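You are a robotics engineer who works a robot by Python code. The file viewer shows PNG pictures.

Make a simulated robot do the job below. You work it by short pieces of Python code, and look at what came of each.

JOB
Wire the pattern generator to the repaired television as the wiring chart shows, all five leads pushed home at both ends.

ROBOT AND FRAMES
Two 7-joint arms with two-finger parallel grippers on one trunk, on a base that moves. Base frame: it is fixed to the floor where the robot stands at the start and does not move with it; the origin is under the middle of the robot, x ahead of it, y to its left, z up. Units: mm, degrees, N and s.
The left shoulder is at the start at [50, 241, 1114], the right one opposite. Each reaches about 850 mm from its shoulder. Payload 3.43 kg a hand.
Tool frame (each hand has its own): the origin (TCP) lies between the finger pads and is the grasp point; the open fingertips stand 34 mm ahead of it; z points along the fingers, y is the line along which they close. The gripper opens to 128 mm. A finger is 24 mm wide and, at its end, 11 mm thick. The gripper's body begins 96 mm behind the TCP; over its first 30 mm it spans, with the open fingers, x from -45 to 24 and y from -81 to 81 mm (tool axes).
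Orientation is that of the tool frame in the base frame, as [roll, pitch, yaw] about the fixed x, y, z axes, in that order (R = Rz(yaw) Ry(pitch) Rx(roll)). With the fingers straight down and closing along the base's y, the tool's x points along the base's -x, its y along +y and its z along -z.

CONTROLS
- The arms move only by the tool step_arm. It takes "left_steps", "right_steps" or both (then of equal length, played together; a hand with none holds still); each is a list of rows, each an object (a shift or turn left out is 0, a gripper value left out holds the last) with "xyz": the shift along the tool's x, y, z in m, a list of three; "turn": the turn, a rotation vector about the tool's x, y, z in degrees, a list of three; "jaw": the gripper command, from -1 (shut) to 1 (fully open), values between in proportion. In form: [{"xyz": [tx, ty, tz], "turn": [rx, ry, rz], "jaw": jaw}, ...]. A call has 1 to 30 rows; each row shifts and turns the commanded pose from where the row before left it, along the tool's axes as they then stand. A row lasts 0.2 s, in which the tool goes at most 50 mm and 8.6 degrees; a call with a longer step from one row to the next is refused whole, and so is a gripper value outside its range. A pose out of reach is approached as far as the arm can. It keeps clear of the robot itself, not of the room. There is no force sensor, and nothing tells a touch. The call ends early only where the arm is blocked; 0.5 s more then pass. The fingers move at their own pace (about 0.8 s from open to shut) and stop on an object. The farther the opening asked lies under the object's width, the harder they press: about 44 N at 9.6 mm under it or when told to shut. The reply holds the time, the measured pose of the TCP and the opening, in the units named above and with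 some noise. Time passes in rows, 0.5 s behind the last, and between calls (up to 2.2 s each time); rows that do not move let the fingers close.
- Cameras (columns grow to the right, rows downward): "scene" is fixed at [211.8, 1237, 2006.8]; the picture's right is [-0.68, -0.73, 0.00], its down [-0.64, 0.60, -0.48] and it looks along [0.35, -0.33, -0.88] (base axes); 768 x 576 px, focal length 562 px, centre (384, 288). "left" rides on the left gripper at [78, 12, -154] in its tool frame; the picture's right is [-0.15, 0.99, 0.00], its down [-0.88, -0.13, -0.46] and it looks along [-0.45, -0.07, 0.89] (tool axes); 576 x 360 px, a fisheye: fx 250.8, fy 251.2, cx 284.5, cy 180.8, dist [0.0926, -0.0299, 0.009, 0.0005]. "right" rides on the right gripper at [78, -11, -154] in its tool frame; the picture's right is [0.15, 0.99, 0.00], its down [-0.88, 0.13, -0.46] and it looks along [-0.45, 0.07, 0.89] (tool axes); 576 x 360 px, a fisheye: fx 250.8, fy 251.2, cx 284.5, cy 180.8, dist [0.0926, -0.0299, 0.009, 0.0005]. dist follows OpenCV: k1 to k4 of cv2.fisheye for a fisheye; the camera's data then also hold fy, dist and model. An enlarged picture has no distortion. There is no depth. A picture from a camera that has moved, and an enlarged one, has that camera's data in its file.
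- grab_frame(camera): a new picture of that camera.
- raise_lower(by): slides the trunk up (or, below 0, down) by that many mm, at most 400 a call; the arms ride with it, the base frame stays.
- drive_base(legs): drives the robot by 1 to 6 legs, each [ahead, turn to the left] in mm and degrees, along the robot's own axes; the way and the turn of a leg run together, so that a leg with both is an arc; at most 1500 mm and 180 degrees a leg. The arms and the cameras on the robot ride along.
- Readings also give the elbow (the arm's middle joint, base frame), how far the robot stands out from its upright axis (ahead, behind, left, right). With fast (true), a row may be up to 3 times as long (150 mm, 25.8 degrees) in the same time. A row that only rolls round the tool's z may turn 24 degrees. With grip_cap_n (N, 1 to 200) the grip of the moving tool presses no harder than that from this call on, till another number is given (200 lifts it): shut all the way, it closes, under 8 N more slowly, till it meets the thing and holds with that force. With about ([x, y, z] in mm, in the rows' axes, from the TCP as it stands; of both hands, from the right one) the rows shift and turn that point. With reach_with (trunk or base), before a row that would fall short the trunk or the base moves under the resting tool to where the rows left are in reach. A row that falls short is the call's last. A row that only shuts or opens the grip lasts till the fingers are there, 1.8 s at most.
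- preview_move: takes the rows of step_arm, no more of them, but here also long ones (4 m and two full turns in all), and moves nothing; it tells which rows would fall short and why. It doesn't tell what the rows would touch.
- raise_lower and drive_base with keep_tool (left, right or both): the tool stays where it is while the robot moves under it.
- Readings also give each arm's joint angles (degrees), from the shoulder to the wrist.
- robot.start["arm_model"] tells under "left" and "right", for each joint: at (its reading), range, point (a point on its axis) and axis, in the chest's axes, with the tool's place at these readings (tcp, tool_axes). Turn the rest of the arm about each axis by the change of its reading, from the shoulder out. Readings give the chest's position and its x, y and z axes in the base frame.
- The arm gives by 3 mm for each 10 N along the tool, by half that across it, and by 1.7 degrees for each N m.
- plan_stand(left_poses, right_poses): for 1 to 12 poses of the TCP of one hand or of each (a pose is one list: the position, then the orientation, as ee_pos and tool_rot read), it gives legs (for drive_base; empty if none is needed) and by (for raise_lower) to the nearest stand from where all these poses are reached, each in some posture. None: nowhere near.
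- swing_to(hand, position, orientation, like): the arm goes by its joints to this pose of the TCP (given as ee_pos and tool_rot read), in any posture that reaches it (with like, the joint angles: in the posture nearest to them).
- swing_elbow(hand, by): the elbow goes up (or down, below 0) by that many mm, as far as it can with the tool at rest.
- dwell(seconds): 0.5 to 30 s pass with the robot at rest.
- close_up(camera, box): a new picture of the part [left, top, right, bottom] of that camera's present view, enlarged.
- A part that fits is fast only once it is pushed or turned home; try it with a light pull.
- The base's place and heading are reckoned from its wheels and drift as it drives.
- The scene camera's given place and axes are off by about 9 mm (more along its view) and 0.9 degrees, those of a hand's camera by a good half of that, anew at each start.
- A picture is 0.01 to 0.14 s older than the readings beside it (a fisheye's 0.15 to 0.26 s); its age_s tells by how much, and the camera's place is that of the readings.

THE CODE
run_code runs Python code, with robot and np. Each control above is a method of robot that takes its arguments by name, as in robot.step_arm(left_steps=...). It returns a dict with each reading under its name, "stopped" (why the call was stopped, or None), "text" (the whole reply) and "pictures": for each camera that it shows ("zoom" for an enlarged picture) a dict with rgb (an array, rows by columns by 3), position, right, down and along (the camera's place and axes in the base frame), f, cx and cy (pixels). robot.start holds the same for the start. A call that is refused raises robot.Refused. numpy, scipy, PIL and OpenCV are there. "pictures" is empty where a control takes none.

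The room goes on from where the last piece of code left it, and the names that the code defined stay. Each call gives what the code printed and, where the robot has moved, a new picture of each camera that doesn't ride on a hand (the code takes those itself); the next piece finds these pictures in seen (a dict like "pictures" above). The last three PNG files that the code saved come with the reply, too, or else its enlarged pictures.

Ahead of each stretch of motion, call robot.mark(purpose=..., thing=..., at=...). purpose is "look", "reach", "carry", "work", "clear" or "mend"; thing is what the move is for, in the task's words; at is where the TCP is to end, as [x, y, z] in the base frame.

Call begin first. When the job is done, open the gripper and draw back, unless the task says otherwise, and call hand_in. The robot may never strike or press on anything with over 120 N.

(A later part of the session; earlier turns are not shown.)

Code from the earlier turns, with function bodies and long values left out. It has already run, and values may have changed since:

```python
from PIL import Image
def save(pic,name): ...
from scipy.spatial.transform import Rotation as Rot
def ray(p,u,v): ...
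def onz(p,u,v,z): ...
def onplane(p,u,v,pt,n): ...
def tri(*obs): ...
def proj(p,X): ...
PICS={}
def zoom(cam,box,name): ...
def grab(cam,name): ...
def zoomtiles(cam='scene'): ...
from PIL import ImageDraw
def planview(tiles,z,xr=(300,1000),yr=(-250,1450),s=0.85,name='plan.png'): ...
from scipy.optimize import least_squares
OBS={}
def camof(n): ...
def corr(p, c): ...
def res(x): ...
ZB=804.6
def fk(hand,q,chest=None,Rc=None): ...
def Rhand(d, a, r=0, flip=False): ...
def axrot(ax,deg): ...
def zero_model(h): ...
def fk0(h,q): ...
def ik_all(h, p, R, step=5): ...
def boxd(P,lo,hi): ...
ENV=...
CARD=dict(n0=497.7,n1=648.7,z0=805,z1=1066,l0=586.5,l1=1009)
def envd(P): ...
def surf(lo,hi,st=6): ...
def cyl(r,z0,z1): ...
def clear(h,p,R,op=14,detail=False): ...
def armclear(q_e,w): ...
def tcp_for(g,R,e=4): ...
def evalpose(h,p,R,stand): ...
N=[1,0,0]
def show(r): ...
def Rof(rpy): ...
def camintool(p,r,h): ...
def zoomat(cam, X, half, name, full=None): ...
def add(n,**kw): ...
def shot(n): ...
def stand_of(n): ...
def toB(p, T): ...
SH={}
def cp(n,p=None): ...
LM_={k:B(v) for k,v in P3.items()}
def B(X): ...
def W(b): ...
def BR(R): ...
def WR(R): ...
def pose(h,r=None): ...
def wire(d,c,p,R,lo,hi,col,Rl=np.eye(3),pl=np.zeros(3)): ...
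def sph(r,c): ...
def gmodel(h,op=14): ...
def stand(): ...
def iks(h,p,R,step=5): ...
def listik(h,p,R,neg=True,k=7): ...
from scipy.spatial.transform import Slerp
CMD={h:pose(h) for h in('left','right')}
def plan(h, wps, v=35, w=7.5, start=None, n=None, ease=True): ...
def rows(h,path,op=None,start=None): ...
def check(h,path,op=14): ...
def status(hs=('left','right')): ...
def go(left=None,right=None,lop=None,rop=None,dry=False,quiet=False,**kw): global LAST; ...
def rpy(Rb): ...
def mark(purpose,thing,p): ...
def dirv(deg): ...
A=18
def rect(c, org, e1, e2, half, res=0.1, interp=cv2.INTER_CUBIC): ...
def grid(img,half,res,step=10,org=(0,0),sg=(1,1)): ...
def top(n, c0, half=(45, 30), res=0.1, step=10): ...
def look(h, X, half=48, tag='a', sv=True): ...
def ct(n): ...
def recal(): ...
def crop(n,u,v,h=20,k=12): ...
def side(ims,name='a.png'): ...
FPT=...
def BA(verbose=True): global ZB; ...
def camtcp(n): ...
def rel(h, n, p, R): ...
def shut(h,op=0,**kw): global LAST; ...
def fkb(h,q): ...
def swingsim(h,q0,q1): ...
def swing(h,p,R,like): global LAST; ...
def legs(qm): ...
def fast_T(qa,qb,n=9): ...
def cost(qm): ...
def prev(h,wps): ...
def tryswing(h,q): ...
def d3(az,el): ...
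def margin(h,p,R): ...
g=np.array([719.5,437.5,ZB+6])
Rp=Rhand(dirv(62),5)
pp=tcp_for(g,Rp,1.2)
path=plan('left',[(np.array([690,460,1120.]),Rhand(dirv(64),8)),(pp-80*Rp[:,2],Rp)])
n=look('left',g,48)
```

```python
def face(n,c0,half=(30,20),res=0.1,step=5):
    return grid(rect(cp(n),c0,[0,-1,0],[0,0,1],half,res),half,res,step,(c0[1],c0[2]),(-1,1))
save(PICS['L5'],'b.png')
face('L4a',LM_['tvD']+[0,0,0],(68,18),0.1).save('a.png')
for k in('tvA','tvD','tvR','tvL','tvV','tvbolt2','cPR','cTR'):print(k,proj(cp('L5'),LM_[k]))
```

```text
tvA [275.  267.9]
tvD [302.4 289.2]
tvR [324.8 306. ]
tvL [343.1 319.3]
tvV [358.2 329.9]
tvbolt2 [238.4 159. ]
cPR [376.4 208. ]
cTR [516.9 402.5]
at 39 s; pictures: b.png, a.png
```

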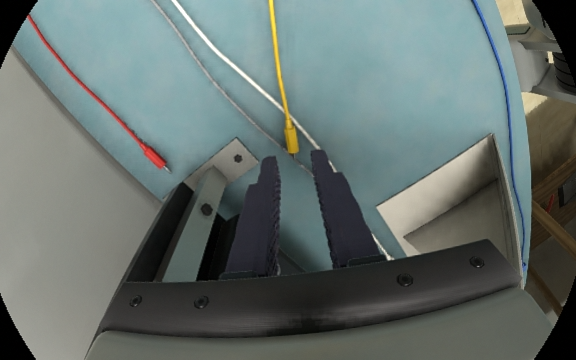

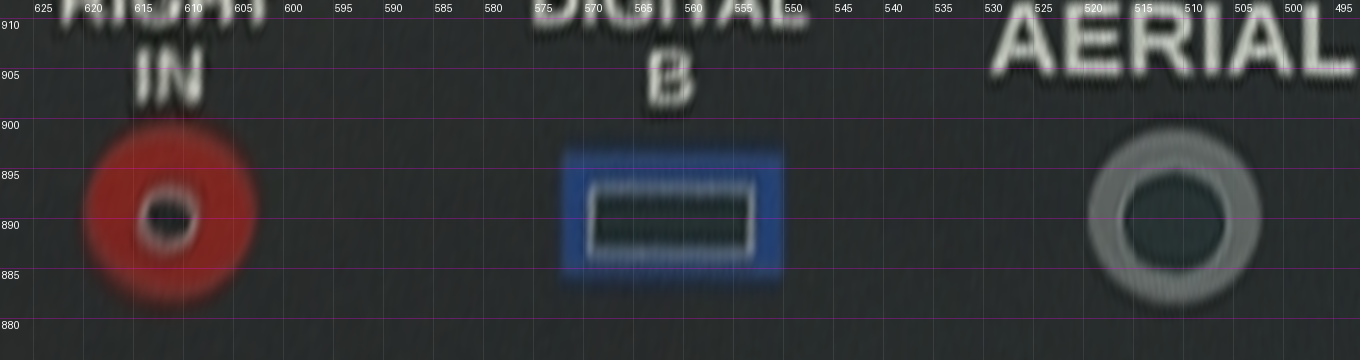

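```python
from scipy import ndimage as ndi
def outline(kind):
    if kind=='D':
        a,b=11.15,6.45;P=[];Nn=[]
        for s in(1,-1):
            for t in np.linspace(-.85,.85,24):P.append([t*a,s*b]);Nn.append([0,s])
            for t in np.linspace(-.8,.8,14):P.append([s*a,t*b]);Nn.append([s,0])
        return np.array(P),np.array(Nn,float)
    t=np.linspace(0,2*np.pi,72,endpoint=False);Nn=np.stack([np.cos(t),np.sin(t)],1);return 8.7*Nn,Nn
def chan(img,kind):
    I=img.astype(float);R,G,Bc=I[...,0],I[...,1],I[...,2]
    return {'V':(R+G)/2-0.5*Bc,'L':np.minimum(np.minimum(R,G),Bc),'R':R-0.5*G,'D':Bc-0.5*R,'A':G}[kind]
def findsock(n,key,srch=5,X0=None,dbg=False,mask=None):
    # centre of a socket marking in picture n: bench point on the face plane, pixel, share of the outline seen, rms
    kind=key[2] if key[:2]=='tv' else key[1];c=cp(n);X0=np.array(LM_[key] if X0 is None else X0,float);res=0.1;H=13+srch
    img=rect(c,X0,[0,-1,0],[0,0,1],(H,H),res);I=ndi.gaussian_filter(chan(img,kind),2.0);P,Nn=outline(kind);m=I.shape[0]/2
    def smp(Q): return ndi.map_coordinates(I,[m-Q[...,1]/res,m+Q[...,0]/res],order=1,mode='nearest')
    g=np.arange(-srch,srch+.01,0.25);O=np.stack(np.meshgrid(g,g,indexing='ij'),-1).reshape(-1,1,2)
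    sc=np.clip(smp(O+P-0.7*Nn)-smp(O+P+0.7*Nn),0,25).mean(1);o=O[np.argmax(sc),0].copy()
    t=np.arange(-1.2,1.21,0.05)
    for it in range(3):
        pr=smp(o+P[:,None]+t[None,:,None]*Nn[:,None]);gr=np.clip(-np.diff(pr,axis=1),0,None);tm=(t[1:]+t[:-1])/2
        st=pr[:,0]-pr[:,-1];w_=np.clip(gr-0.4*gr.max(1,keepdims=True),0,None);e=(w_*tm).sum(1)/np.maximum(w_.sum(1),1e-9)
        ok=(st>0.45*np.percentile(st,85))&(st>6)
        if mask is not None: ok&=mask(P,Nn)
        for _ in range(3):
            A_=np.c_[Nn[ok],np.ones(ok.sum())];sol=np.linalg.lstsq(np.r_[A_,[[0,0,4]]],np.r_[e[ok],0],rcond=None)[0]
            r=e-np.c_[Nn,np.ones(len(e))]@sol;ok&=np.abs(r)<max(0.15,2.5*np.std(r[ok]))
        o+=sol[:2]
    X=X0+np.array([0,-o[0],o[1]])
    out=(X,proj(c,X),round(float(ok.mean()),2),round(float(np.std(r[ok])),2),round(float(sol[2]),2))
    if dbg:
        im=Image.fromarray(img);d=ImageDraw.Draw(im)
        for q,k in zip(o+P,ok): x,y=m+q[0]/res,m-q[1]/res;d.ellipse([x-1,y-1,x+1,y+1],fill=(0,255,0) if k else (255,0,255))
        x,y=m+o[0]/res,m-o[1]/res;d.line([x-8,y,x+8,y],fill=(0,255,255));d.line([x,y-8,x,y+8],fill=(0,255,255))
        return out,im
    return out
def refine(n,keys,sg=0.5,srch=5):
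    for k in keys:
        X,uv,sh,rms,dr=findsock(n,k,srch);print(n,k,np.round(X-LM_[k],2),sh,rms,dr)
        if sh>0.5:
            OBS[k]=[o for o in OBS[k] if o[0]!=n]+[(n,uv[0],uv[1],sg)]
refine('L4a',['tvA','tvD','tvR','tvDo','tvRo']);refine('L4b',['tvA'])
for n in('R1tv','L1tv','S0b'): refine(n,['tvA','tvD','tvR','tvL','tvV','tvDo','tvRo','tvLo','tvVo'])
for n in('R1gen','S0c'): refine(n,['gA','gD','gR','gL','gV'])
add('L4a',tvbolt2=(36,31),cPR=(416,288),cTR=(483,467));add('L4b',tvbolt2=(105,56))
look('left',LM_['tvbolt2']+[30,-25,0],55,'b');look('left',[600,590,ZB],70,'c')
```

```text
L4a tvA [ 0.   0.6 -3.6] 1.0 0.03 -0.04
L4a tvD [ 0.   0.8 -3.5] 0.97 0.05 -0.04
L4a tvR [ 0.   1.1 -3.2] 1.0 0.09 -0.05
L4a tvDo [ 0.   0.8 -3. ] 0.96 0.03 -0.08
L4a tvRo [ 0.   1.  -2.7] 1.0 0.08 -0.08
L4b tvA [ 0.   0.7 -3.7] 1.0 0.04 -0.04
R1tv tvA [ 0.  -0.3 -0.4] 0.96 0.05 -0.08
R1tv tvD [ 0.  -0.3 -0.5] 0.91 0.06 -0.05
R1tv tvR [ 0.  -0.2 -0.3] 1.0 0.06 -0.09
R1tv tvL [ 0.  -0.2 -0.2] 0.94 0.04 -0.05
R1tv tvV [ 0.  -0.2 -0.2] 1.0 0.05 -0.07
R1tv tvDo [ 0.  -0.2 -0.6] 0.95 0.06 -0.1
R1tv tvRo [ 0.  -0.2 -0.4] 0.97 0.05 -0.1
R1tv tvLo [ 0.  -0.2 -0.3] 0.99 0.04 -0.05
R1tv tvVo [ 0.  -0.1 -0.3] 1.0 0.04 -0.07
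L1tv tvA [ 0.  -0.1 -0.1] 0.94 0.04 -0.1
L1tv tvD [ 0.  -0.1 -0.2] 0.91 0.05 -0.08
L1tv tvR [ 0.  -0.1  0.1] 1.0 0.06 -0.11
L1tv tvL [ 0.  -0.1  0.1] 0.97 0.05 -0.08
L1tv tvV [ 0.  -0.1  0.2] 0.94 0.05 -0.1
L1tv tvDo [ 0.  -0.1 -0.2] 0.93 0.07 -0.13
L1tv tvRo [ 0.  -0.1  0. ] 0.97 0.04 -0.13
L1tv tvLo [ 0.  -0.1  0.1] 0.94 0.05 -0.09
L1tv tvVo [ 0.  -0.1  0.1] 1.0 0.05 -0.11
S0b tvA [ 0.  -0.1  0.1] 0.96 0.15 -0.1
S0b tvD [0.  0.1 0.5] 0.96 0.16 -0.02
S0b tvR [0.  0.1 0.3] 1.0 0.13 -0.05
S0b tvL [0.  0.2 0.6] 1.0 0.18 -0.08
S0b tvV [0.  0.3 0.8] 1.0 0.12 -0.06
S0b tvDo [0.  0.2 0.4] 0.99 0.17 -0.02
S0b tvRo [0.  0.3 0.5] 1.0 0.15 -0.06
S0b tvLo [0.  0.3 0.7] 0.99 0.12 -0.05
S0b tvVo [0.  0.4 0.9] 0.96 0.11 -0.04
R1gen gA [ 0.  -0.1 -0.4] 0.97 0.1 -0.05
R1gen gD [ 0.   0.1 -0.5] 0.99 0.17 0.03
R1gen gR [ 0.   0.3 -0.8] 0.96 0.11 -0.01
R1gen gL [ 0.   0.5 -1. ] 0.97 0.11 -0.03
R1gen gV [ 0.   0.8 -1.1] 0.99 0.1 -0.01
S0c gA [0.  0.1 1. ] 0.93 0.09 -0.14
S0c gD [ 0.  -0.1  1. ] 0.95 0.09 -0.11
S0c gR [ 0.  -0.1  0.7] 0.99 0.1 -0.04
S0c gL [ 0.  -0.2  0.6] 0.99 0.15 -0.08
S0c gV [ 0.  -0.3  0.5] 1.0 0.12 -0.04
at 39 s; pictures: L5b.png, L5c.png
```

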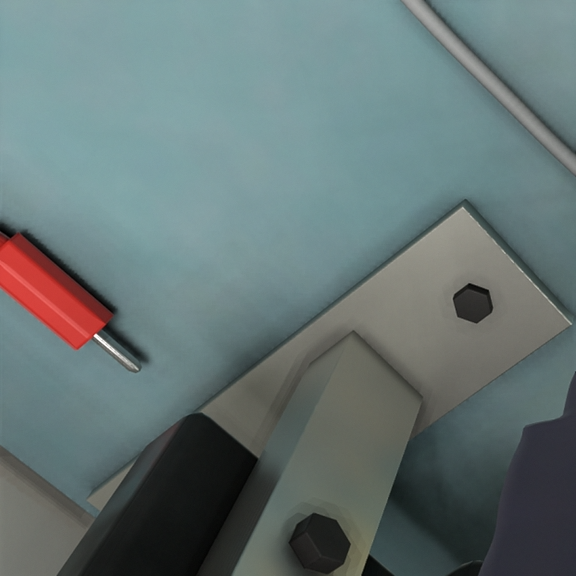

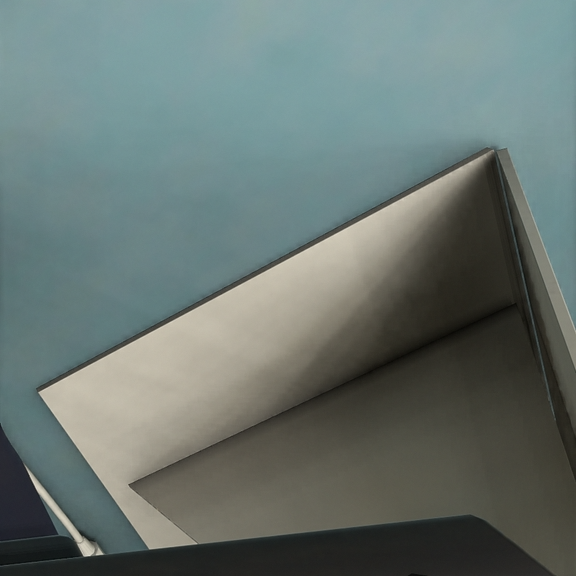

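```python
add('L5b',tvbolt2=(473,304),fA=(464,207),fB=(570,323),red2=(55,291));add('L4b',fB=(187,97));add('S4b',fA=(269,119),fB=(187,217),tvbolt2=(184,134));add('R1mid',fA=(139,342),fB=(211,348));add('L5c',cPR=(39,391))
FPT+=[('L5a',[12,-13.7,34],(184,403),3),('L5a',[12,13.7,34],(389,372),3)]
recal();print(SH['L5'],SH['L4'],LM_['fA'],LM_['cPR']);status()
print(camtcp('L5a')[0]);top('L5a',[718,435,ZB+6]).save('a.png')
```

```text
CAL {'scene': array([-1.18,  5.31, 15.16, -0.3 ,  0.68, -0.24]), 'left': array([-7.19, -4.34,  3.45,  0.12, -0.46,  0.46]), 'right': array([-1.95,  2.06,  2.05,  0.21,  0.26,  1.01])} ODO {0: array([9.98, 2.56, 2.92]), 1: array([9.73, 1.2 , 0.45])} ZB 801.3106138185702
{'R1ends': 2.5, 'L1ends': 2.8, 'S0card': 2.7, 'L0card': 1.6, 'R0card': 1.8, 'R1tv': 2.2, 'L0prop': 1.9, 'R1mid': 2.4, 'L4b': 2.2, 'F7': 2.8}
{'tvV': array([800.6 , 710.3 , 893.11]), 'gV': array([ 760.54, 1121.14,  853.19]), 'gA': array([760.54, 929.15, 853.18]), 'cTR': array([ 649.56,  588.81, 1061.92]), 'cTL': array([ 648.19, 1008.3 , 1064.51])}
[ 0.3  0.1 -0.7 -0.  -0.   0. ] [-0.3 -0.2  0.1 -0.  -0.  -0.1] [770.6 401.1 803.8] [689.4 589.1 800.6]
left at [716.4 430.3 919.1] cmd err [ 1.2  1.4 -1.2] [-0.1  0.2 -0.2] open 25.8 q [ 102.  -11. -119.   62.  113.  -72.  129.] elbow [ 575.  664. 1254.] arm 81
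right at [ 515.4   18.2 1208.1] cmd err [0.1 0.2 0.1] [-0.1  0.3 -0.2] open 10.5 q [  60.  104.  -16.  137.   84. -112.  106.] elbow [ 218.  -37. 1249.] arm 409
t 39.1 chest [ 226.   506.4 1199.5]
[715.9 428.9 919.9]
at 39 s; pictures: a.png
```

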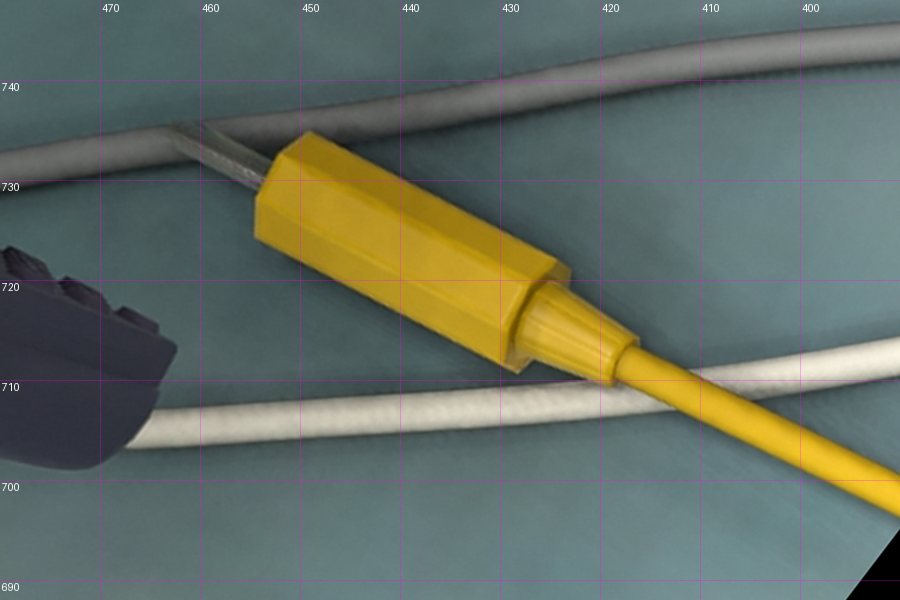

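```python
ZB=800.3
Rp=Rhand(dirv(62.3),5);g=np.array([721.7,436.6,ZB+6]);pp=tcp_for(g,Rp,1.5)
tgt=rel('left','L5a',pp,Rp);print(tgt[0],pp)
mark('reach','yellow lead, left plug',pp)
go(left=plan('left',[tgt],v=18),lop=21)
n=look('left',g,40);print(n,camtcp(n)[0])
```

```text
[719.7 434.  839.1] [720.4 434.1 838.7]
{"left joints allow a turn about the tool's z of": [300.0, -40.0]}
left at [719.8 434.2 839.2] cmd err [0.1 0.3 0.1] [-0.1  0.1 -0.3] open 21.0 q [  91.  -12. -121.   56.  104.  -69.  130.] elbow [ 577.  658. 1194.] arm 38
t 40.9 chest [ 225.9  506.2 1199. ]
L6a [722.1 433.1 838.3]
at 41 s; pictures: scene, L6a.png
```

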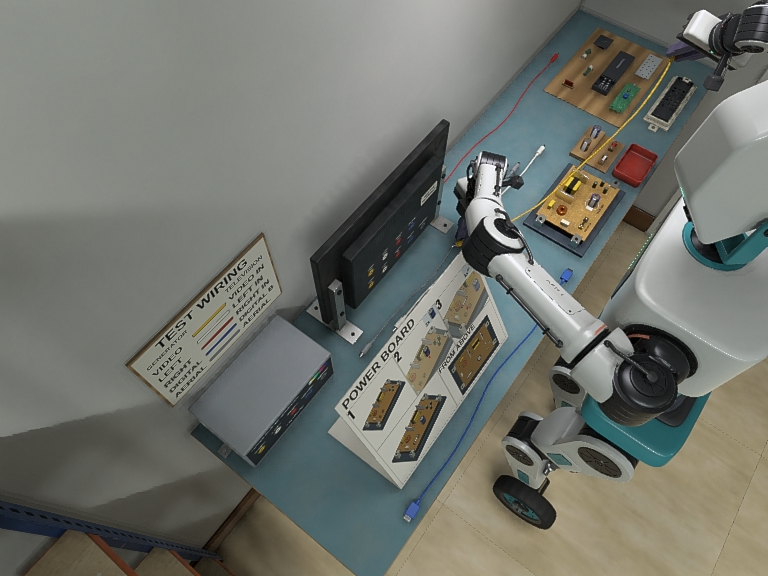

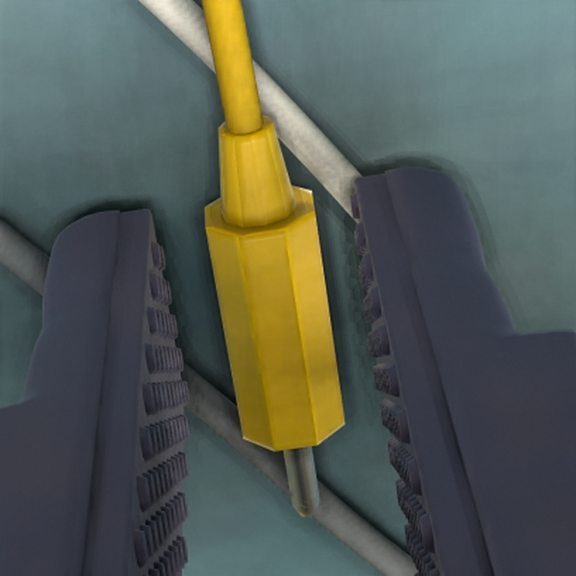

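```python
def octpts(w,L):
    a=w/2;b=a*np.tan(np.pi/8)
    # plug frame: x toward the tip (0 at the body's front face), y left, z up
    return {'f1':[0,a,b],'f2':[0,b,a],'f3':[0,-b,a],'f4':[0,-a,b],'r1':[-L,a,b],'r2':[-L,b,a],'r3':[-L,-b,a],'r4':[-L,-a,b]}
def fitplug(n,obs,a,w=12,L=28,pin=14,prior=1.0,y0=True,verbose=True):
    # pose of a held plug in the tool frame; picture-left is the plug's right (camera looks from behind, upside down)
    c=ct(n);M=octpts(w,L);M['tip']=[pin,0,0];R0=Rhand(N,a).T
    ks=list(obs);P=np.array([M[k] for k in ks],float);U=np.array([obs[k] for k in ks],float)
    def tf(x): return R0@Rot.from_rotvec(np.radians(x[3:6])).as_matrix()
    def f(x): return np.r_[(proj(c,P@tf(x).T+x[:3])-U).ravel()/1.5,x[3]/(15*prior),x[4]/(3*prior),x[5]/(2*prior)]
    s=least_squares(f,np.r_[R0@[17,0,0]+[0,0,32],0,0,0]);J=s.jac;sd=np.sqrt(np.diag(np.linalg.inv(J.T@J)))
    if verbose:
        with np.printoptions(precision=2): print('front',s.x[:3],'+-',sd[:3],'roll,pitch,yaw',s.x[3:],'+-',sd[3:],'res',np.round(s.fun[:-3]*1.5,1))
    return s.x[:3],tf(s.x)
ob=dict(f4=(245,439),f3=(281,451),f2=(317,446),f1=(344,425),r4=(205,226),r3=(238,236),r2=(287,230),r1=(315,211),tip=(305,517))
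for L_,pin in((28,14),(28,13),(28,12),(27,13)): fitplug('L6a',ob,5,L=L_,pin=pin)
shut('left');n=look('left',g,40);print(n)
```

```text
front [-18.31   0.65  36.44] +- [0.83 0.1  1.47] roll,pitch,yaw [-1.75 -0.98  0.2 ] +- [1.08 0.82 0.2 ] res [-1.3  1.2 -5.4  0.7  1.2 -1.   0.9 -0.8  1.4  1.7  2.1  0.5 -1.2 -0.9 -0.1 -1.1  2.4 -0.4]
front [-19.37   0.61  37.82] +- [0.82 0.11 1.45] roll,pitch,yaw [-1.84 -2.87  0.22] +- [1.12 0.87 0.2 ] res [-0.7  2.9 -5.   1.5  1.2 -0.2  0.7  0.9  2.1  1.8  2.3 -0.5 -1.6 -1.9 -0.8 -0.9  1.9 -3.5]
front [-20.44   0.58  39.2 ] +- [0.81 0.11 1.42] roll,pitch,yaw [-1.96 -4.9   0.25] +- [1.17 0.92 0.21] res [ 0.   4.5 -4.7  2.1  1.1  0.5  0.6  2.6  2.8  1.9  2.4 -1.5 -2.1 -2.8 -1.5 -0.6  1.3 -6.8]
front [-17.07   0.7   33.77] +- [0.78 0.1  1.38] roll,pitch,yaw [-1.91 -3.79  0.22] +- [1.11 0.86 0.21] res [-2.   2.1 -5.7  0.5  1.5 -1.3  1.7 -0.2  1.1  2.5  1.9 -0.  -1.1 -1.6  0.4 -0.5  2.1 -1.5]
left at [719.8 434.2 839.2] cmd err [0.2 0.3 0.1] [-0.1  0.  -0.3] open 11.0 q [  91.  -12. -121.   56.  104.  -68.  130.] elbow [ 577.  658. 1194.] arm 38
t 41.6 chest [ 225.9  506.2 1199. ]
L7a
at 42 s; pictures: scene, L7a.png
```

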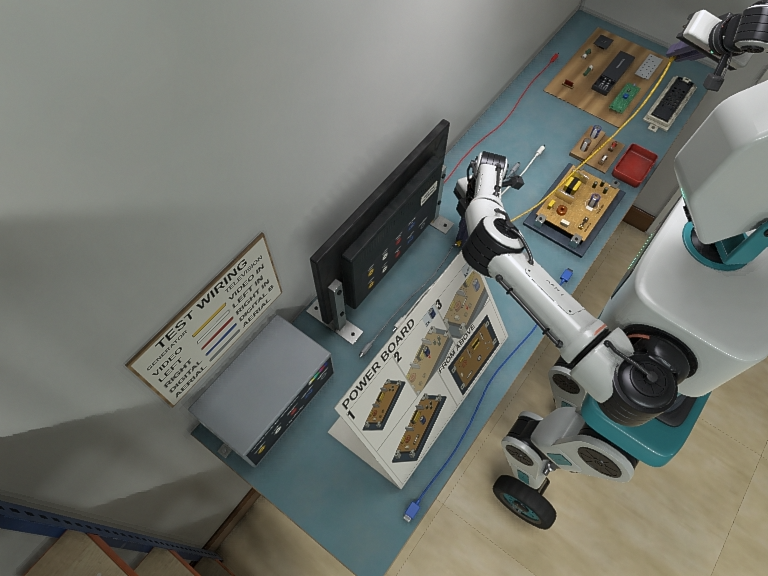

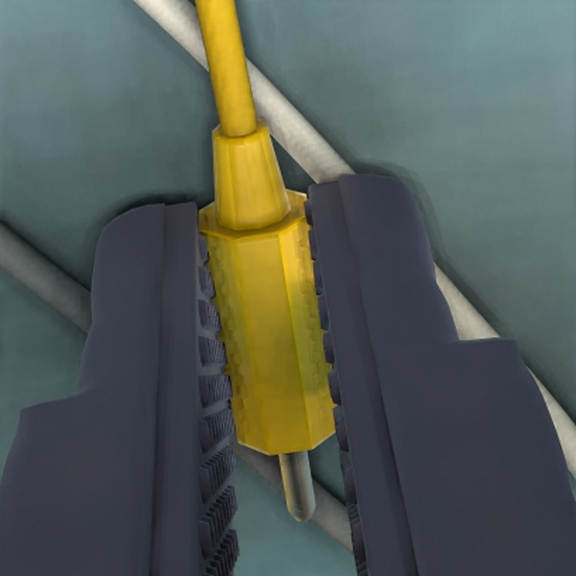

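```python
ENV.update({'tvbox':([800.6,455,860],[835,768,1069]),'gen':([760.5,897,800],[915,1156,912]),'panel':([830,392,821],[862,832,1114])});CARD.update(z0=800.5,z1=1064)
def both(lw,rw,v=35,w=7.5):
    # waypoints of both hands, reached at the same times
    st={h:CMD[h] for h in CMD};W_={'left':[st['left']]+lw,'right':[st['right']]+rw};cost=[]
    for i in range(len(lw)):
        cost.append(max(max(np.linalg.norm(np.array(x[i+1][0])-x[i][0])/v,np.degrees(Rot.from_matrix(x[i][1].T@x[i+1][1]).magnitude())/w) for x in W_.values())+1e-3)
    s=np.r_[0,np.cumsum(cost)];N=int(np.ceil(s[-1]+1.5));sp=np.minimum(1,np.minimum(np.arange(1,N+1),np.arange(N,0,-1))/2.5);t=np.clip(np.r_[0,np.cumsum(sp)]/sp.sum()*s[-1],0,s[-1]);out=[]
    for h in('left','right'):
        P=np.array([x[0] for x in W_[h]],float);Pi=np.stack([np.interp(t,s,P[:,k]) for k in range(3)],1);Ri=Slerp(s,Rot.from_matrix([x[1] for x in W_[h]]))(t)
        if len(lw)>1: Pi[1:-1]=0.25*Pi[:-2]+0.5*Pi[1:-1]+0.25*Pi[2:]
        out.append([(Pi[i],Ri[i].as_matrix()) for i in range(1,N+1)])
    return out
def gap(a,b): return np.round([np.linalg.norm((x[0]+32*x[1][:,2])-(y[0]+32*y[1][:,2])) for x,y in zip(a,b)])
Lw=[(CMD['left'][0]+[-3,0,60],CMD['left'][1]),(np.array([715,450,1030.]),Rhand(dirv(64),5))]
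Rw_=[(CMD['right'][0]+[15,0,0],CMD['right'][1]),(np.array([610,10,1170.]),Rhand(d3(-70,12),A,-20))]
a,b=both(Lw,Rw_,v=30);print(gap(a,b));go(a,b,dry=True)
Lw2=[(np.array([725,700,1030.]),Rhand(dirv(62),5)),(np.array([722,1030,1030.]),Rhand(dirv(40),5)),(np.array([712,1121,930.]),Rhand(N,5))]
Rw2=[(np.array([700,190,1090.]),Rhand(d3(-45,5),A,-30)),(np.array([735,450,960.]),Rhand(dirv(-5),A,-62)),(np.array([745,570,910.]),Rhand(N,A,-70))]
a,b=both(Lw+Lw2,Rw_+Rw2,v=44);print(gap(a,b));go(a,b,dry=True)
```

```text
[597. 581. 561. 539. 519. 502. 491. 485.]
left 8 rows; clearance ((18.8, 'body', 'postR', 0), np.float64(18.8))
right 8 rows; clearance ((256.8, 'finger', 'pcb', 7), np.float64(331.0))
every row is in reach
[592. 569. 540. 512. 493. 488. 491. 495. 501. 507. 513. 518. 522. 527. 532. 538. 545. 552. 554. 550. 544. 537. 531. 527. 524.]
left 25 rows; clearance ((19.1, 'body', 'postR', 0), np.float64(25.2))
right 25 rows; clearance ((33.7, 'finger', 'tvbox', 24), np.float64(63.2))
every row is in reach
at 42 s; pictures: scene
```

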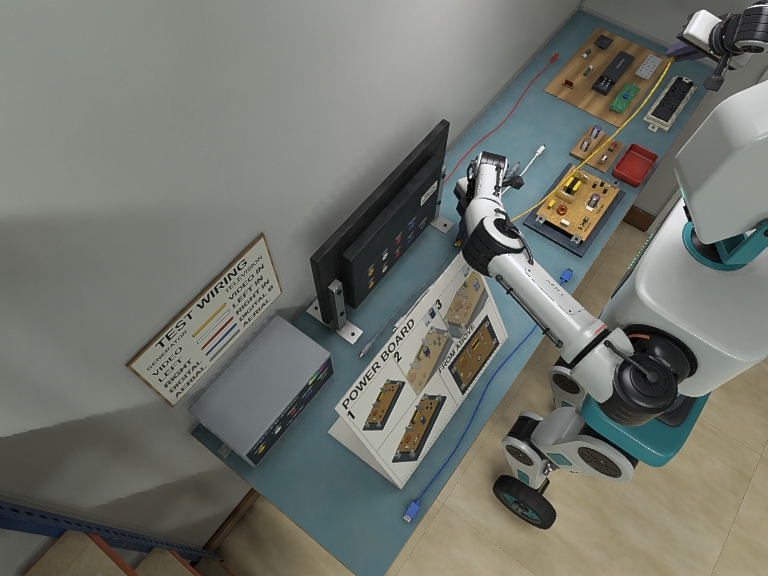

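```python
a,b=both(Lw,Rw_,v=30)
mark('carry','yellow lead',Lw[-1][0])
go(a,b)
n=look('left',CMD['left'][0]+32*CMD['left'][1][:,2],40);print(n)
n=look('right',CMD['right'][0]+32*CMD['right'][1][:,2],40);print(n)
```

```text
{"left joints allow a turn about the tool's z of": [300.0, -40.0], "right joints allow a turn about the tool's z of": [80.0, -270.0]}
left at [ 716.3  450.6 1030.1] cmd err [1.3 0.6 0.1] [ 0.   0.1 -0.2] open 11.0 q [ 110.   -4. -108.   66.  113.  -85.  130.] elbow [ 573.  699. 1298.] arm 120
right at [ 610.3    9.9 1169.4] cmd err [ 0.3 -0.1 -0.6] [-0.2 -0.  -0.1] open 10.5 q [ 34. 100.  -5. 123.  81. -94.  96.] elbow [ 254.  -42. 1254.] arm 370
t 43.7 chest [ 226.   506.2 1198.6]
L8a
R8a
at 44 s; pictures: scene, L8a.png, R8a.png
```

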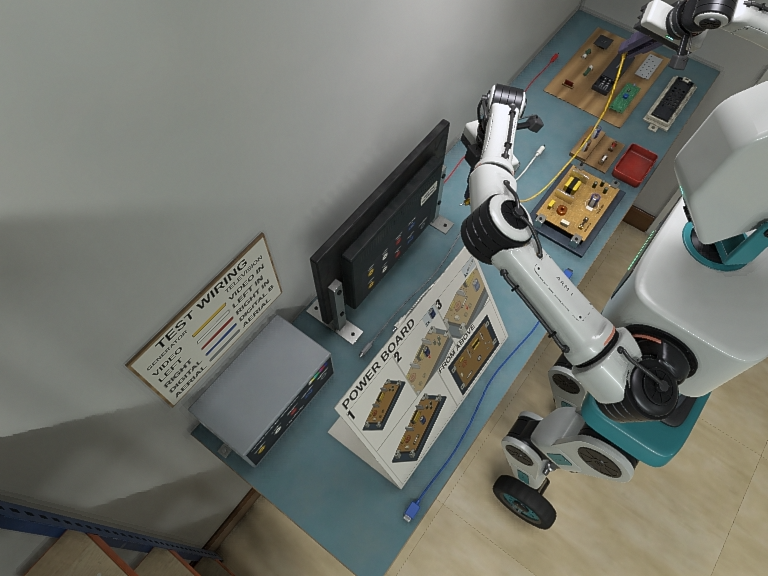

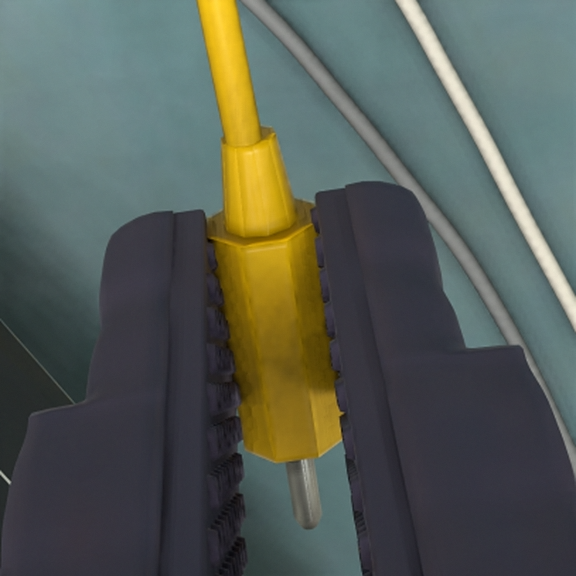

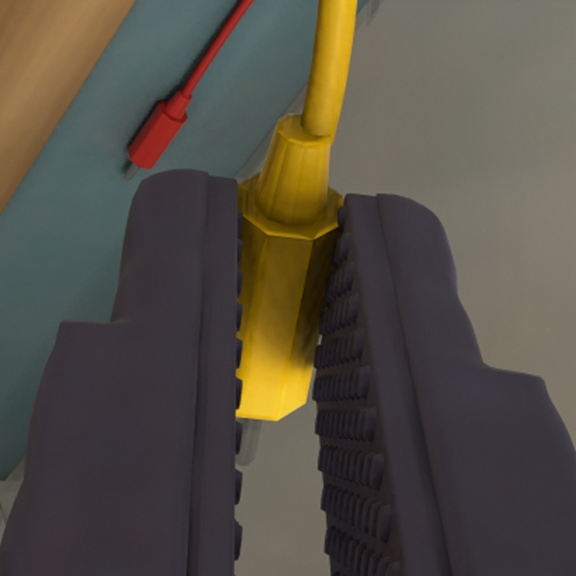

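```python
Lw2[-1]=(np.array([712,1121,915.]),Rhand(N,5))
a,b=both(Lw2,Rw2,v=36);print(gap(a,b));go(a,b,dry=True)
mark('carry','yellow lead to generator VIDEO and television VIDEO IN',Lw2[-1][0])
go(a,b)
n=look('left',LM_['gV']+[-10,-10,0],48);print(n)
save(PICS[shot(n)],'b.png')
n=look('right',LM_['tvL'],48);save(PICS[shot(n)],'c.png')
```

```text
[486. 488. 491. 495. 499. 504. 510. 515. 518. 522. 526. 530. 535. 541. 547. 552. 555. 551. 544. 537. 531. 527. 524.]
left 23 rows; clearance ((28.8, 'finger', 'gen', 20), np.float64(79.8))
right 23 rows; clearance ((33.7, 'finger', 'tvbox', 22), np.float64(63.2))
every row is in reach
{"left joints allow a turn about the tool's z of": [150.0, -190.0], "right joints allow a turn about the tool's z of": [140.0, -200.0]}
left at [ 712.9 1122.   913.1] cmd err [ 0.9  1.  -1.9] [-0.1 -0.2 -0.1] open 11.0 q [ 100.   69. -119.   56.  106.  -72.  -15.] elbow [ 413. 1027. 1216.] arm 88
right at [744.7 569.9 911. ] cmd err [-0.3 -0.1  1. ] [-0.3 -0.  -0.1] open 10.5 q [ 32.  20. -46.  89.  81. -41.  35.] elbow [439. 171. 957.] arm 36
t 49.7 chest [ 225.8  506.3 1199.4]
L9a
at 50 s; pictures: scene, b.png, R9a.png, c.png
```

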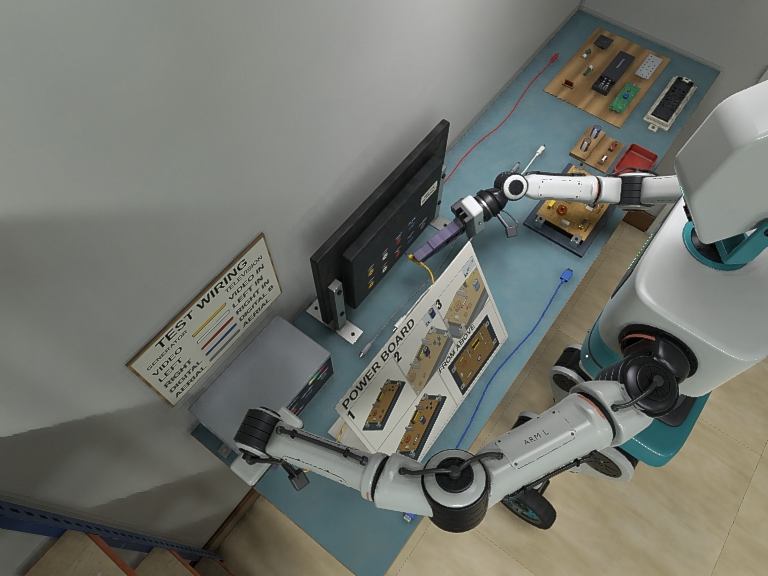

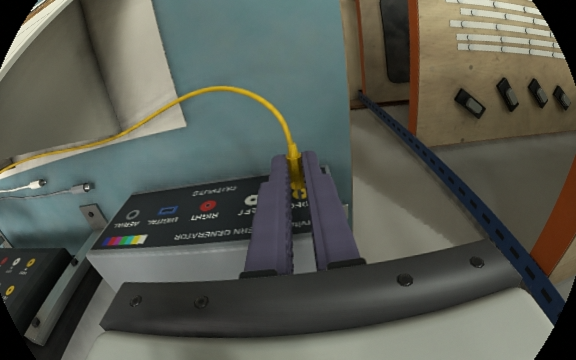

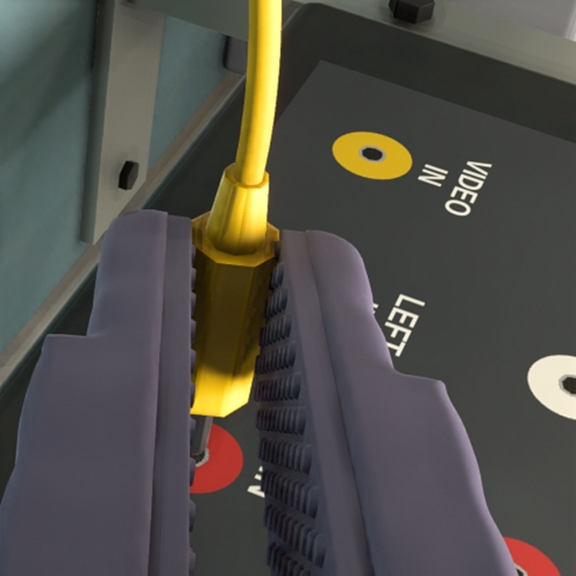

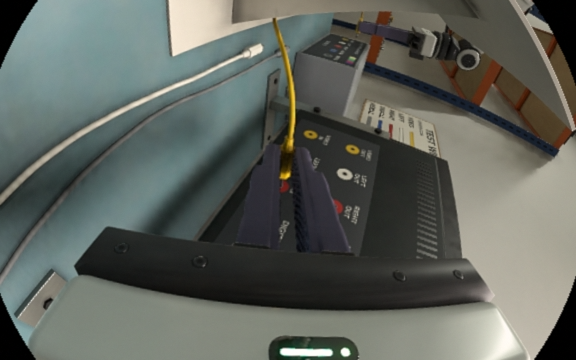

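```python
look('left',LM_['gD'],55,'b',False);look('left',LM_['tvL']+[0,0,25],40,'c',False)
look('right',LM_['tvLo']+[0,10,-15],48,'b',False);look('right',[750,1060,870],32,'c');look('scene',[775,620,893],40,'a')
refine('L9b',['gA','gD','gR']);refine('L9a',['gL','gV']);refine('L9c',['tvV','tvVo','tvLo','tvL'])
refine('R9b',['tvV','tvVo','tvLo','tvRo']);refine('R9c',['gA','gD','gR','gL','gV'],1.0,8)
save(PICS['L9a'],'a.png')
```

```text
L9b gA [0.  0.2 0.8] 1.0 0.05 -0.15
L9b gD [0.  0.3 1.2] 1.0 0.17 -0.26
L9b gR [0.  0.3 1.6] 1.0 0.06 -0.13
L9a gL [0.  0.3 1.9] 0.65 0.05 -0.15
L9a gV [0.  0.1 2.2] 0.4 0.05 -0.1
L9c tvV [ 0.  -2.1 -0.8] 1.0 0.08 -0.04
L9c tvVo [ 0.  -3.4 -0.8] 1.0 0.07 -0.02
L9c tvLo [ 0.  -3.9 -1.1] 1.0 0.07 -0.02
L9c tvL [ 0.  -2.5 -1.1] 0.99 0.09 -0.08
R9b tvV [0.  2.7 0.9] 1.0 0.02 -0.05
R9b tvVo [0.  2.4 1.2] 1.0 0.02 -0.06
R9b tvLo [0.  2.2 1.2] 1.0 0.02 -0.06
R9b tvRo [0.  1.9 1.1] 0.49 0.04 -0.0
R9c gA [0.  4.8 0.6] 0.97 0.07 -0.03
R9c gD [0.  5.1 0.6] 0.91 0.16 -0.17
R9c gR [0.  5.5 0.6] 1.0 0.09 0.0
R9c gL [0.  5.8 0.6] 0.99 0.11 -0.02
R9c gV [0.  6.2 0.6] 0.97 0.09 0.0
at 50 s; pictures: R9c.png, S9a.png, a.png
```

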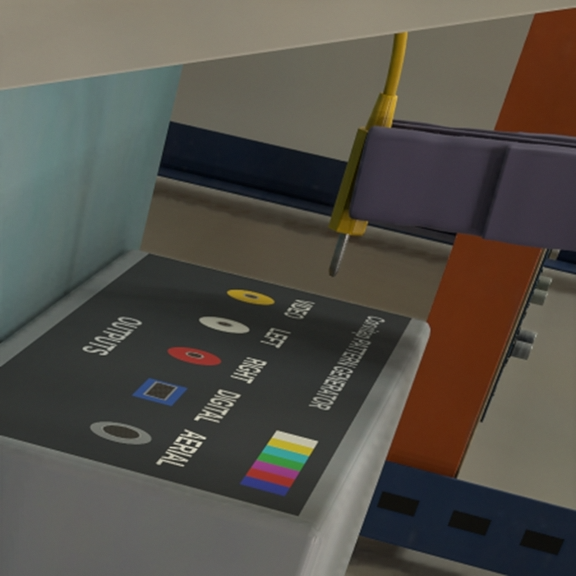

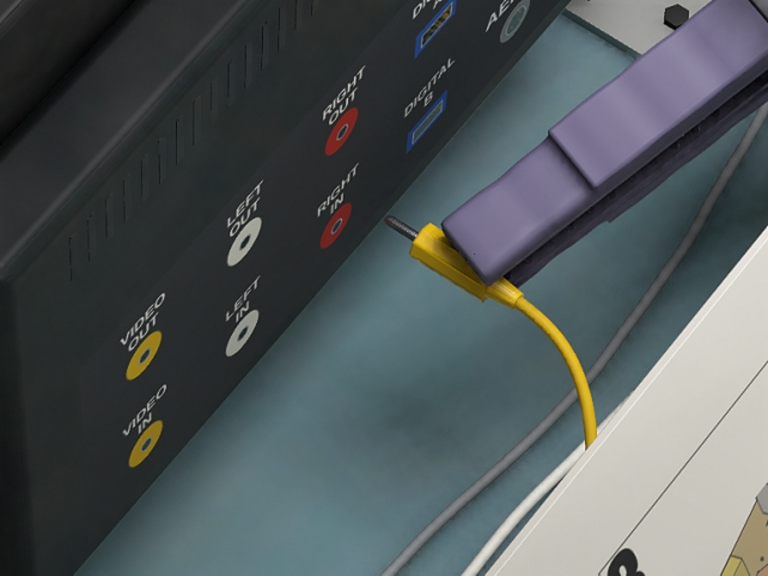

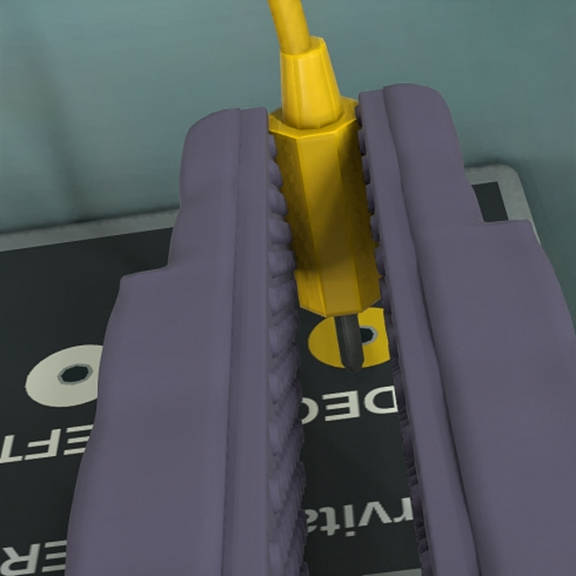

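```python
OBS['gV'].append(('L9a',*findsock('L9a','gV')[1],1.0))
recal();print(SH['L9'],SH['R9'])
side([crop('L9a',348,340,45,7),crop('R9c',350,210,75,4)],'a.png')
side([crop('R9a',215,430,45,7),crop('S9a',450,255,80,4)],'b.png')
```

```text
CAL {'scene': array([-0.06,  5.32, 14.74, -0.29,  0.63, -0.23]), 'left': array([-7.07, -4.32,  3.37,  0.12, -0.49,  0.41]), 'right': array([-2.04,  2.  ,  1.79,  0.17,  0.28,  1.01])} ODO {0: array([10.01,  2.47,  3.4 ]), 1: array([9.72, 1.39, 0.23])} ZB 801.8418838597545
{'R1ends': 2.5, 'L1ends': 2.8, 'S0card': 2.7, 'L0card': 1.6, 'R0card': 1.8, 'R1tv': 2.1, 'L0prop': 1.8, 'R1mid': 2.4, 'L4b': 2.1, 'F7': 3.0}
{'tvV': array([800.59, 710.3 , 893.74]), 'gV': array([ 760.76, 1121.11,  853.95]), 'gA': array([760.72, 929.13, 853.95]), 'cTR': array([ 649.54,  588.8 , 1062.36]), 'cTL': array([ 648.25, 1008.25, 1065.13])}
[ 0.  -0.4  0.3  0.  -0.  -0.2] [-0.8  0.7  0.1 -0.  -0.  -0. ]
at 50 s; pictures: a.png, b.png
```

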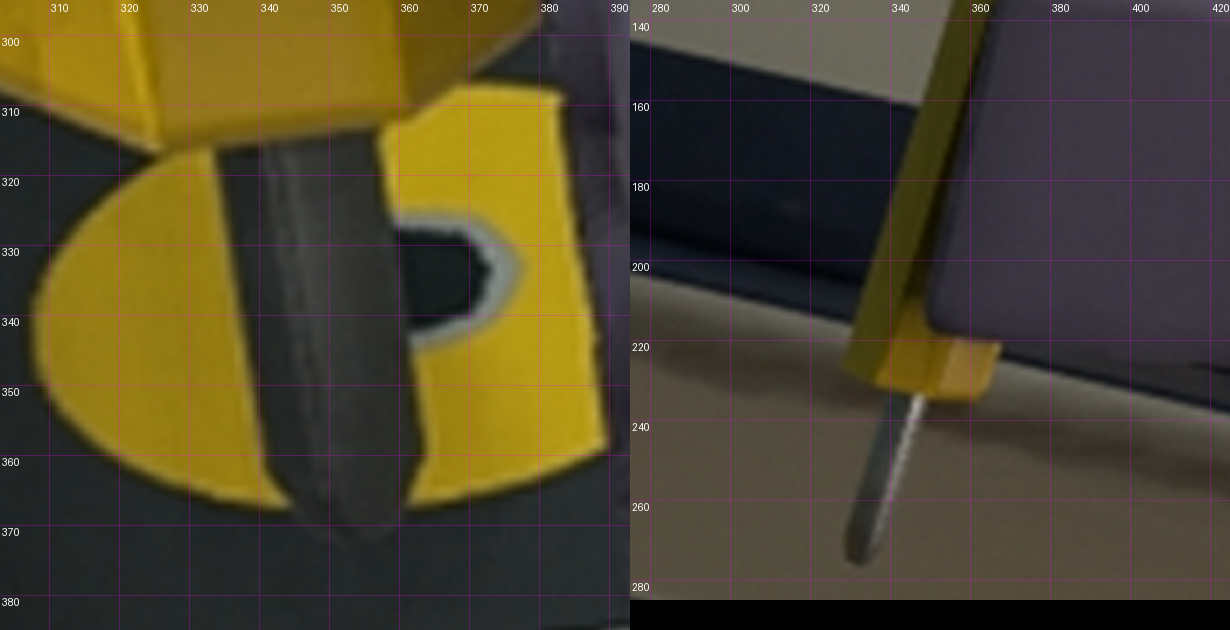

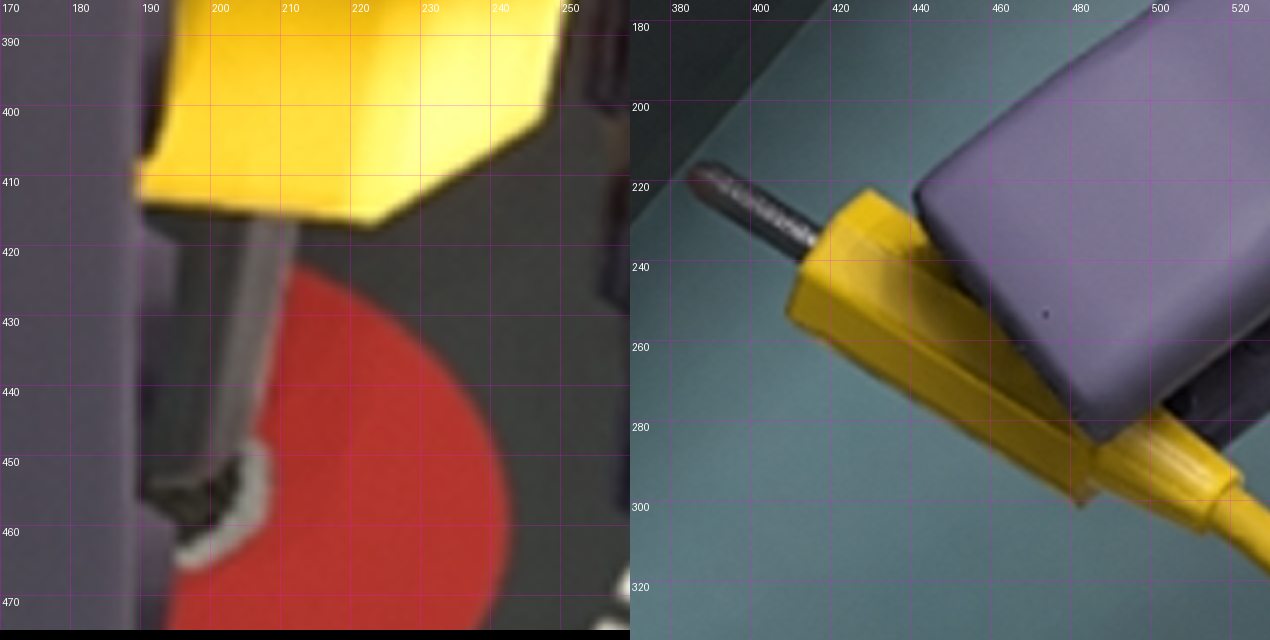

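```python
ZB=801.0
HELD={}
def held(h,n,tipobs,rearobs):
    t,e1=tri(*[(cp(a),u,v) for a,u,v in tipobs]);r,e2=tri(*[(cp(a),u,v) for a,u,v in rearobs])
    d=(t-r)/np.linalg.norm(t-r);p,R=camtcp(n);HELD[h]=(R.T@(t-p),R.T@d)
    with np.printoptions(precision=2): print(h,'tip',t,e1,'len',round(np.linalg.norm(t-r),1),e2,'az,el',np.degrees([np.arctan2(d[1],d[0]),np.arcsin(d[2])]),'in tool',HELD[h][0],'tilt',round(np.degrees(np.arctan2(HELD[h][1][2],-HELD[h][1][0])),1),'yaw',round(np.degrees(HELD[h][1][1]),1))
held('left','L9a',[('L9a',353.5,368),('R9c',332,275.5)],[('L9a',303,45),('R9c',388,97)])
held('right','R9a',[('R9a',194,449),('S9a',386.5,218.5)],[('R9a',250,178),('S9a',517,300)])
for k in('tvV','tvL','tvR','tvVo','tvLo','tvRo'):print(k,findsock('S9a',k))
status();print(camtcp('L9a')[0],camtcp('R9a')[0])
```

```text
left tip [ 748.58 1120.05  879.46] [0.3, 0.3] len 51.3 [0.8, 0.8] az,el [ 0.09 -0.25] in tool [-31.6    0.03  36.14] tilt 5.4 yaw 0.1
right tip [787.89 600.   896.99] [0.1, 0.1] len 51.0 [0.0, 0.0] az,el [-0.41 -1.42] in tool [-28.76  -0.28  45.  ] tilt 18.2 yaw -1.3
tvV (array([800.6, 710.1, 893.7]), array([145.3, 443.4]), 0.97, 0.05, -0.1)
tvL (array([800.6, 660.1, 893.4]), array([241.8, 332.7]), 0.99, 0.06, -0.06)
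tvR (array([800.6, 610. , 893.3]), array([335.4, 225.2]), 0.99, 0.1, -0.1)
tvVo (array([800.6, 710.3, 948.6]), array([143.5, 355. ]), 1.0, 0.06, -0.09)
tvLo (array([800.6, 660.2, 948.5]), array([243.9, 241.2]), 0.94, 0.05, -0.08)
tvRo (array([800.6, 610.2, 948.4]), array([341.1, 131.1]), 1.0, 0.09, -0.1)
left at [ 712.9 1121.9  913.1] cmd err [ 0.9  1.  -1.9] [-0.1 -0.2 -0.1] open 11.0 q [ 100.   69. -119.   56.  106.  -72.  -15.] elbow [ 413. 1027. 1216.] arm 88
right at [744.9 569.8 911. ] cmd err [-0.3 -0.1  1. ] [-0.3 -0.  -0.1] open 10.5 q [ 32.  20. -46.  89.  81. -41.  35.] elbow [440. 171. 957.] arm 36
t 49.7 chest [ 225.9  506.1 1199.4]
[ 713.9 1120.1  912.6] [746.6 568.4 909.1]
at 50 s; pictures: none, as the robot has not moved
```

```python
def toolpose(h,tip,roll=0):
    t,d=HELD[h];tilt=np.degrees(np.arctan2(d[2],-d[0]));R=Rhand(N,tilt,roll)
    R=Rot.align_vectors([[1,0,0]],[R@d])[0].as_matrix()@R
    return np.array(tip,float)-R@t,R
def regshot(sh,obs):
    # fit one shot's pose to fixed landmarks; obs: [(picture,key,u,v,sigma)]
    def f(x):
        SH[sh]=x;return np.r_[np.concatenate([(proj(cp(n),LM_[k])-[u,v])/sg for n,k,u,v,sg in obs]),x/[1,1,1,.1,.1,.1]]
    s=least_squares(f,SH.get(sh,np.zeros(6)),loss='soft_l1',f_scale=2);f(s.x);return np.round(s.x,2),round(float(np.abs(s.fun[:-6]).max()),1)
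def register(h,groups,srch=6):
    # groups: [(centre, half, keys)]
    obs=[];names=[]
    for i,(X,half,keys) in enumerate(groups):
        n=look(h,X,half,'abcd'[i],False);names.append(n)
        for k in keys:
            u,v=proj(cp(n),LM_[k]);Hh,Ww=PICS[n]['rgb'].shape[:2]
            if not(10<u<Ww-10 and 10<v<Hh-10): continue
            try: X_,uv,sh,rms,dr=findsock(n,k,srch)
            except Exception: continue
            if sh>0.38 and rms<0.2 and abs(dr)<0.4: obs.append((n,k,uv[0],uv[1],0.5 if sh>0.8 else 1.0))
    print(h,[(o[0],o[1]) for o in obs],regshot(shot(names[0]),obs) if obs else 'none')
    REG[shot(names[0])]=obs
    return names
REG={}
def tipnow(h,n): p,R=camtcp(n);return p+R@HELD[h][0]
p,R=toolpose('left',LM_['gV']-[4,0,0]);tgt=rel('left','L9a',p,R)
mark('carry','yellow lead to generator VIDEO',p)
go(left=plan('left',[tgt],v=10))
nl=register('left',[(LM_['gV']+[-10,-10,0],48,['gV','gL']),(LM_['gD']+[0,10,0],60,['gA','gD','gR'])])
nr=register('right',[([750,1060,870],32,['gA','gD','gR','gL','gV']),(LM_['tvLo']+[0,10,-15],48,['tvV','tvVo','tvLo'])])
print('tip-socket by model',tipnow('left',nl[0])-LM_['gV'])
def spot(n,X,h=45,k=7,marks=()):
    u,v=proj(cp(n),X);u,v=int(u),int(v);im=crop(n,u,v,h,k);d=ImageDraw.Draw(im)
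    for M,col in marks:
        a,b=proj(cp(n),M);x,y=(a-u+h)*k,(b-v+h)*k;d.line([x-6,y,x+6,y],fill=col);d.line([x,y-6,x,y+6],fill=col)
    return im
def twoview(h,n1,n2,key,name='a.png'):
    t=tipnow(h,n1);mk=[(t,(0,255,0)),(LM_[key],(255,0,0))]
    side([spot(n1,t,45,7,mk),spot(n2,t,35,9,mk)],name)
twoview('left',nl[0],nr[0],'gV')
```

```text
{"left joints allow a turn about the tool's z of": [150.0, -190.0]}
left at [ 720.7 1122.1  888. ] cmd err [ 0.6  0.1 -1.3] [-0.2  0.1  0. ] open 11.0 q [  95.   66. -118.   51.  108.  -69.  -18.] elbow [ 426. 1022. 1200.] arm 71
t 51.0 chest [ 226.   506.2 1199.4]
left [('L10a', 'gV'), ('L10a', 'gL'), ('L10b', 'gA'), ('L10b', 'gD'), ('L10b', 'gR')] (array([-0.1,  1.7, -0. , -0. ,  0. ,  0.1]), 0.4)
right [('R10a', 'gA'), ('R10a', 'gD'), ('R10a', 'gR'), ('R10a', 'gL'), ('R10a', 'gV'), ('R10b', 'tvV'), ('R10b', 'tvVo'), ('R10b', 'tvLo')] (array([-0.9,  0.6,  0.3, -0. ,  0. , -0. ]), 0.8)
tip-socket by model [-3.1 -0.4  1.3]
at 51 s; pictures: scene, a.png
```

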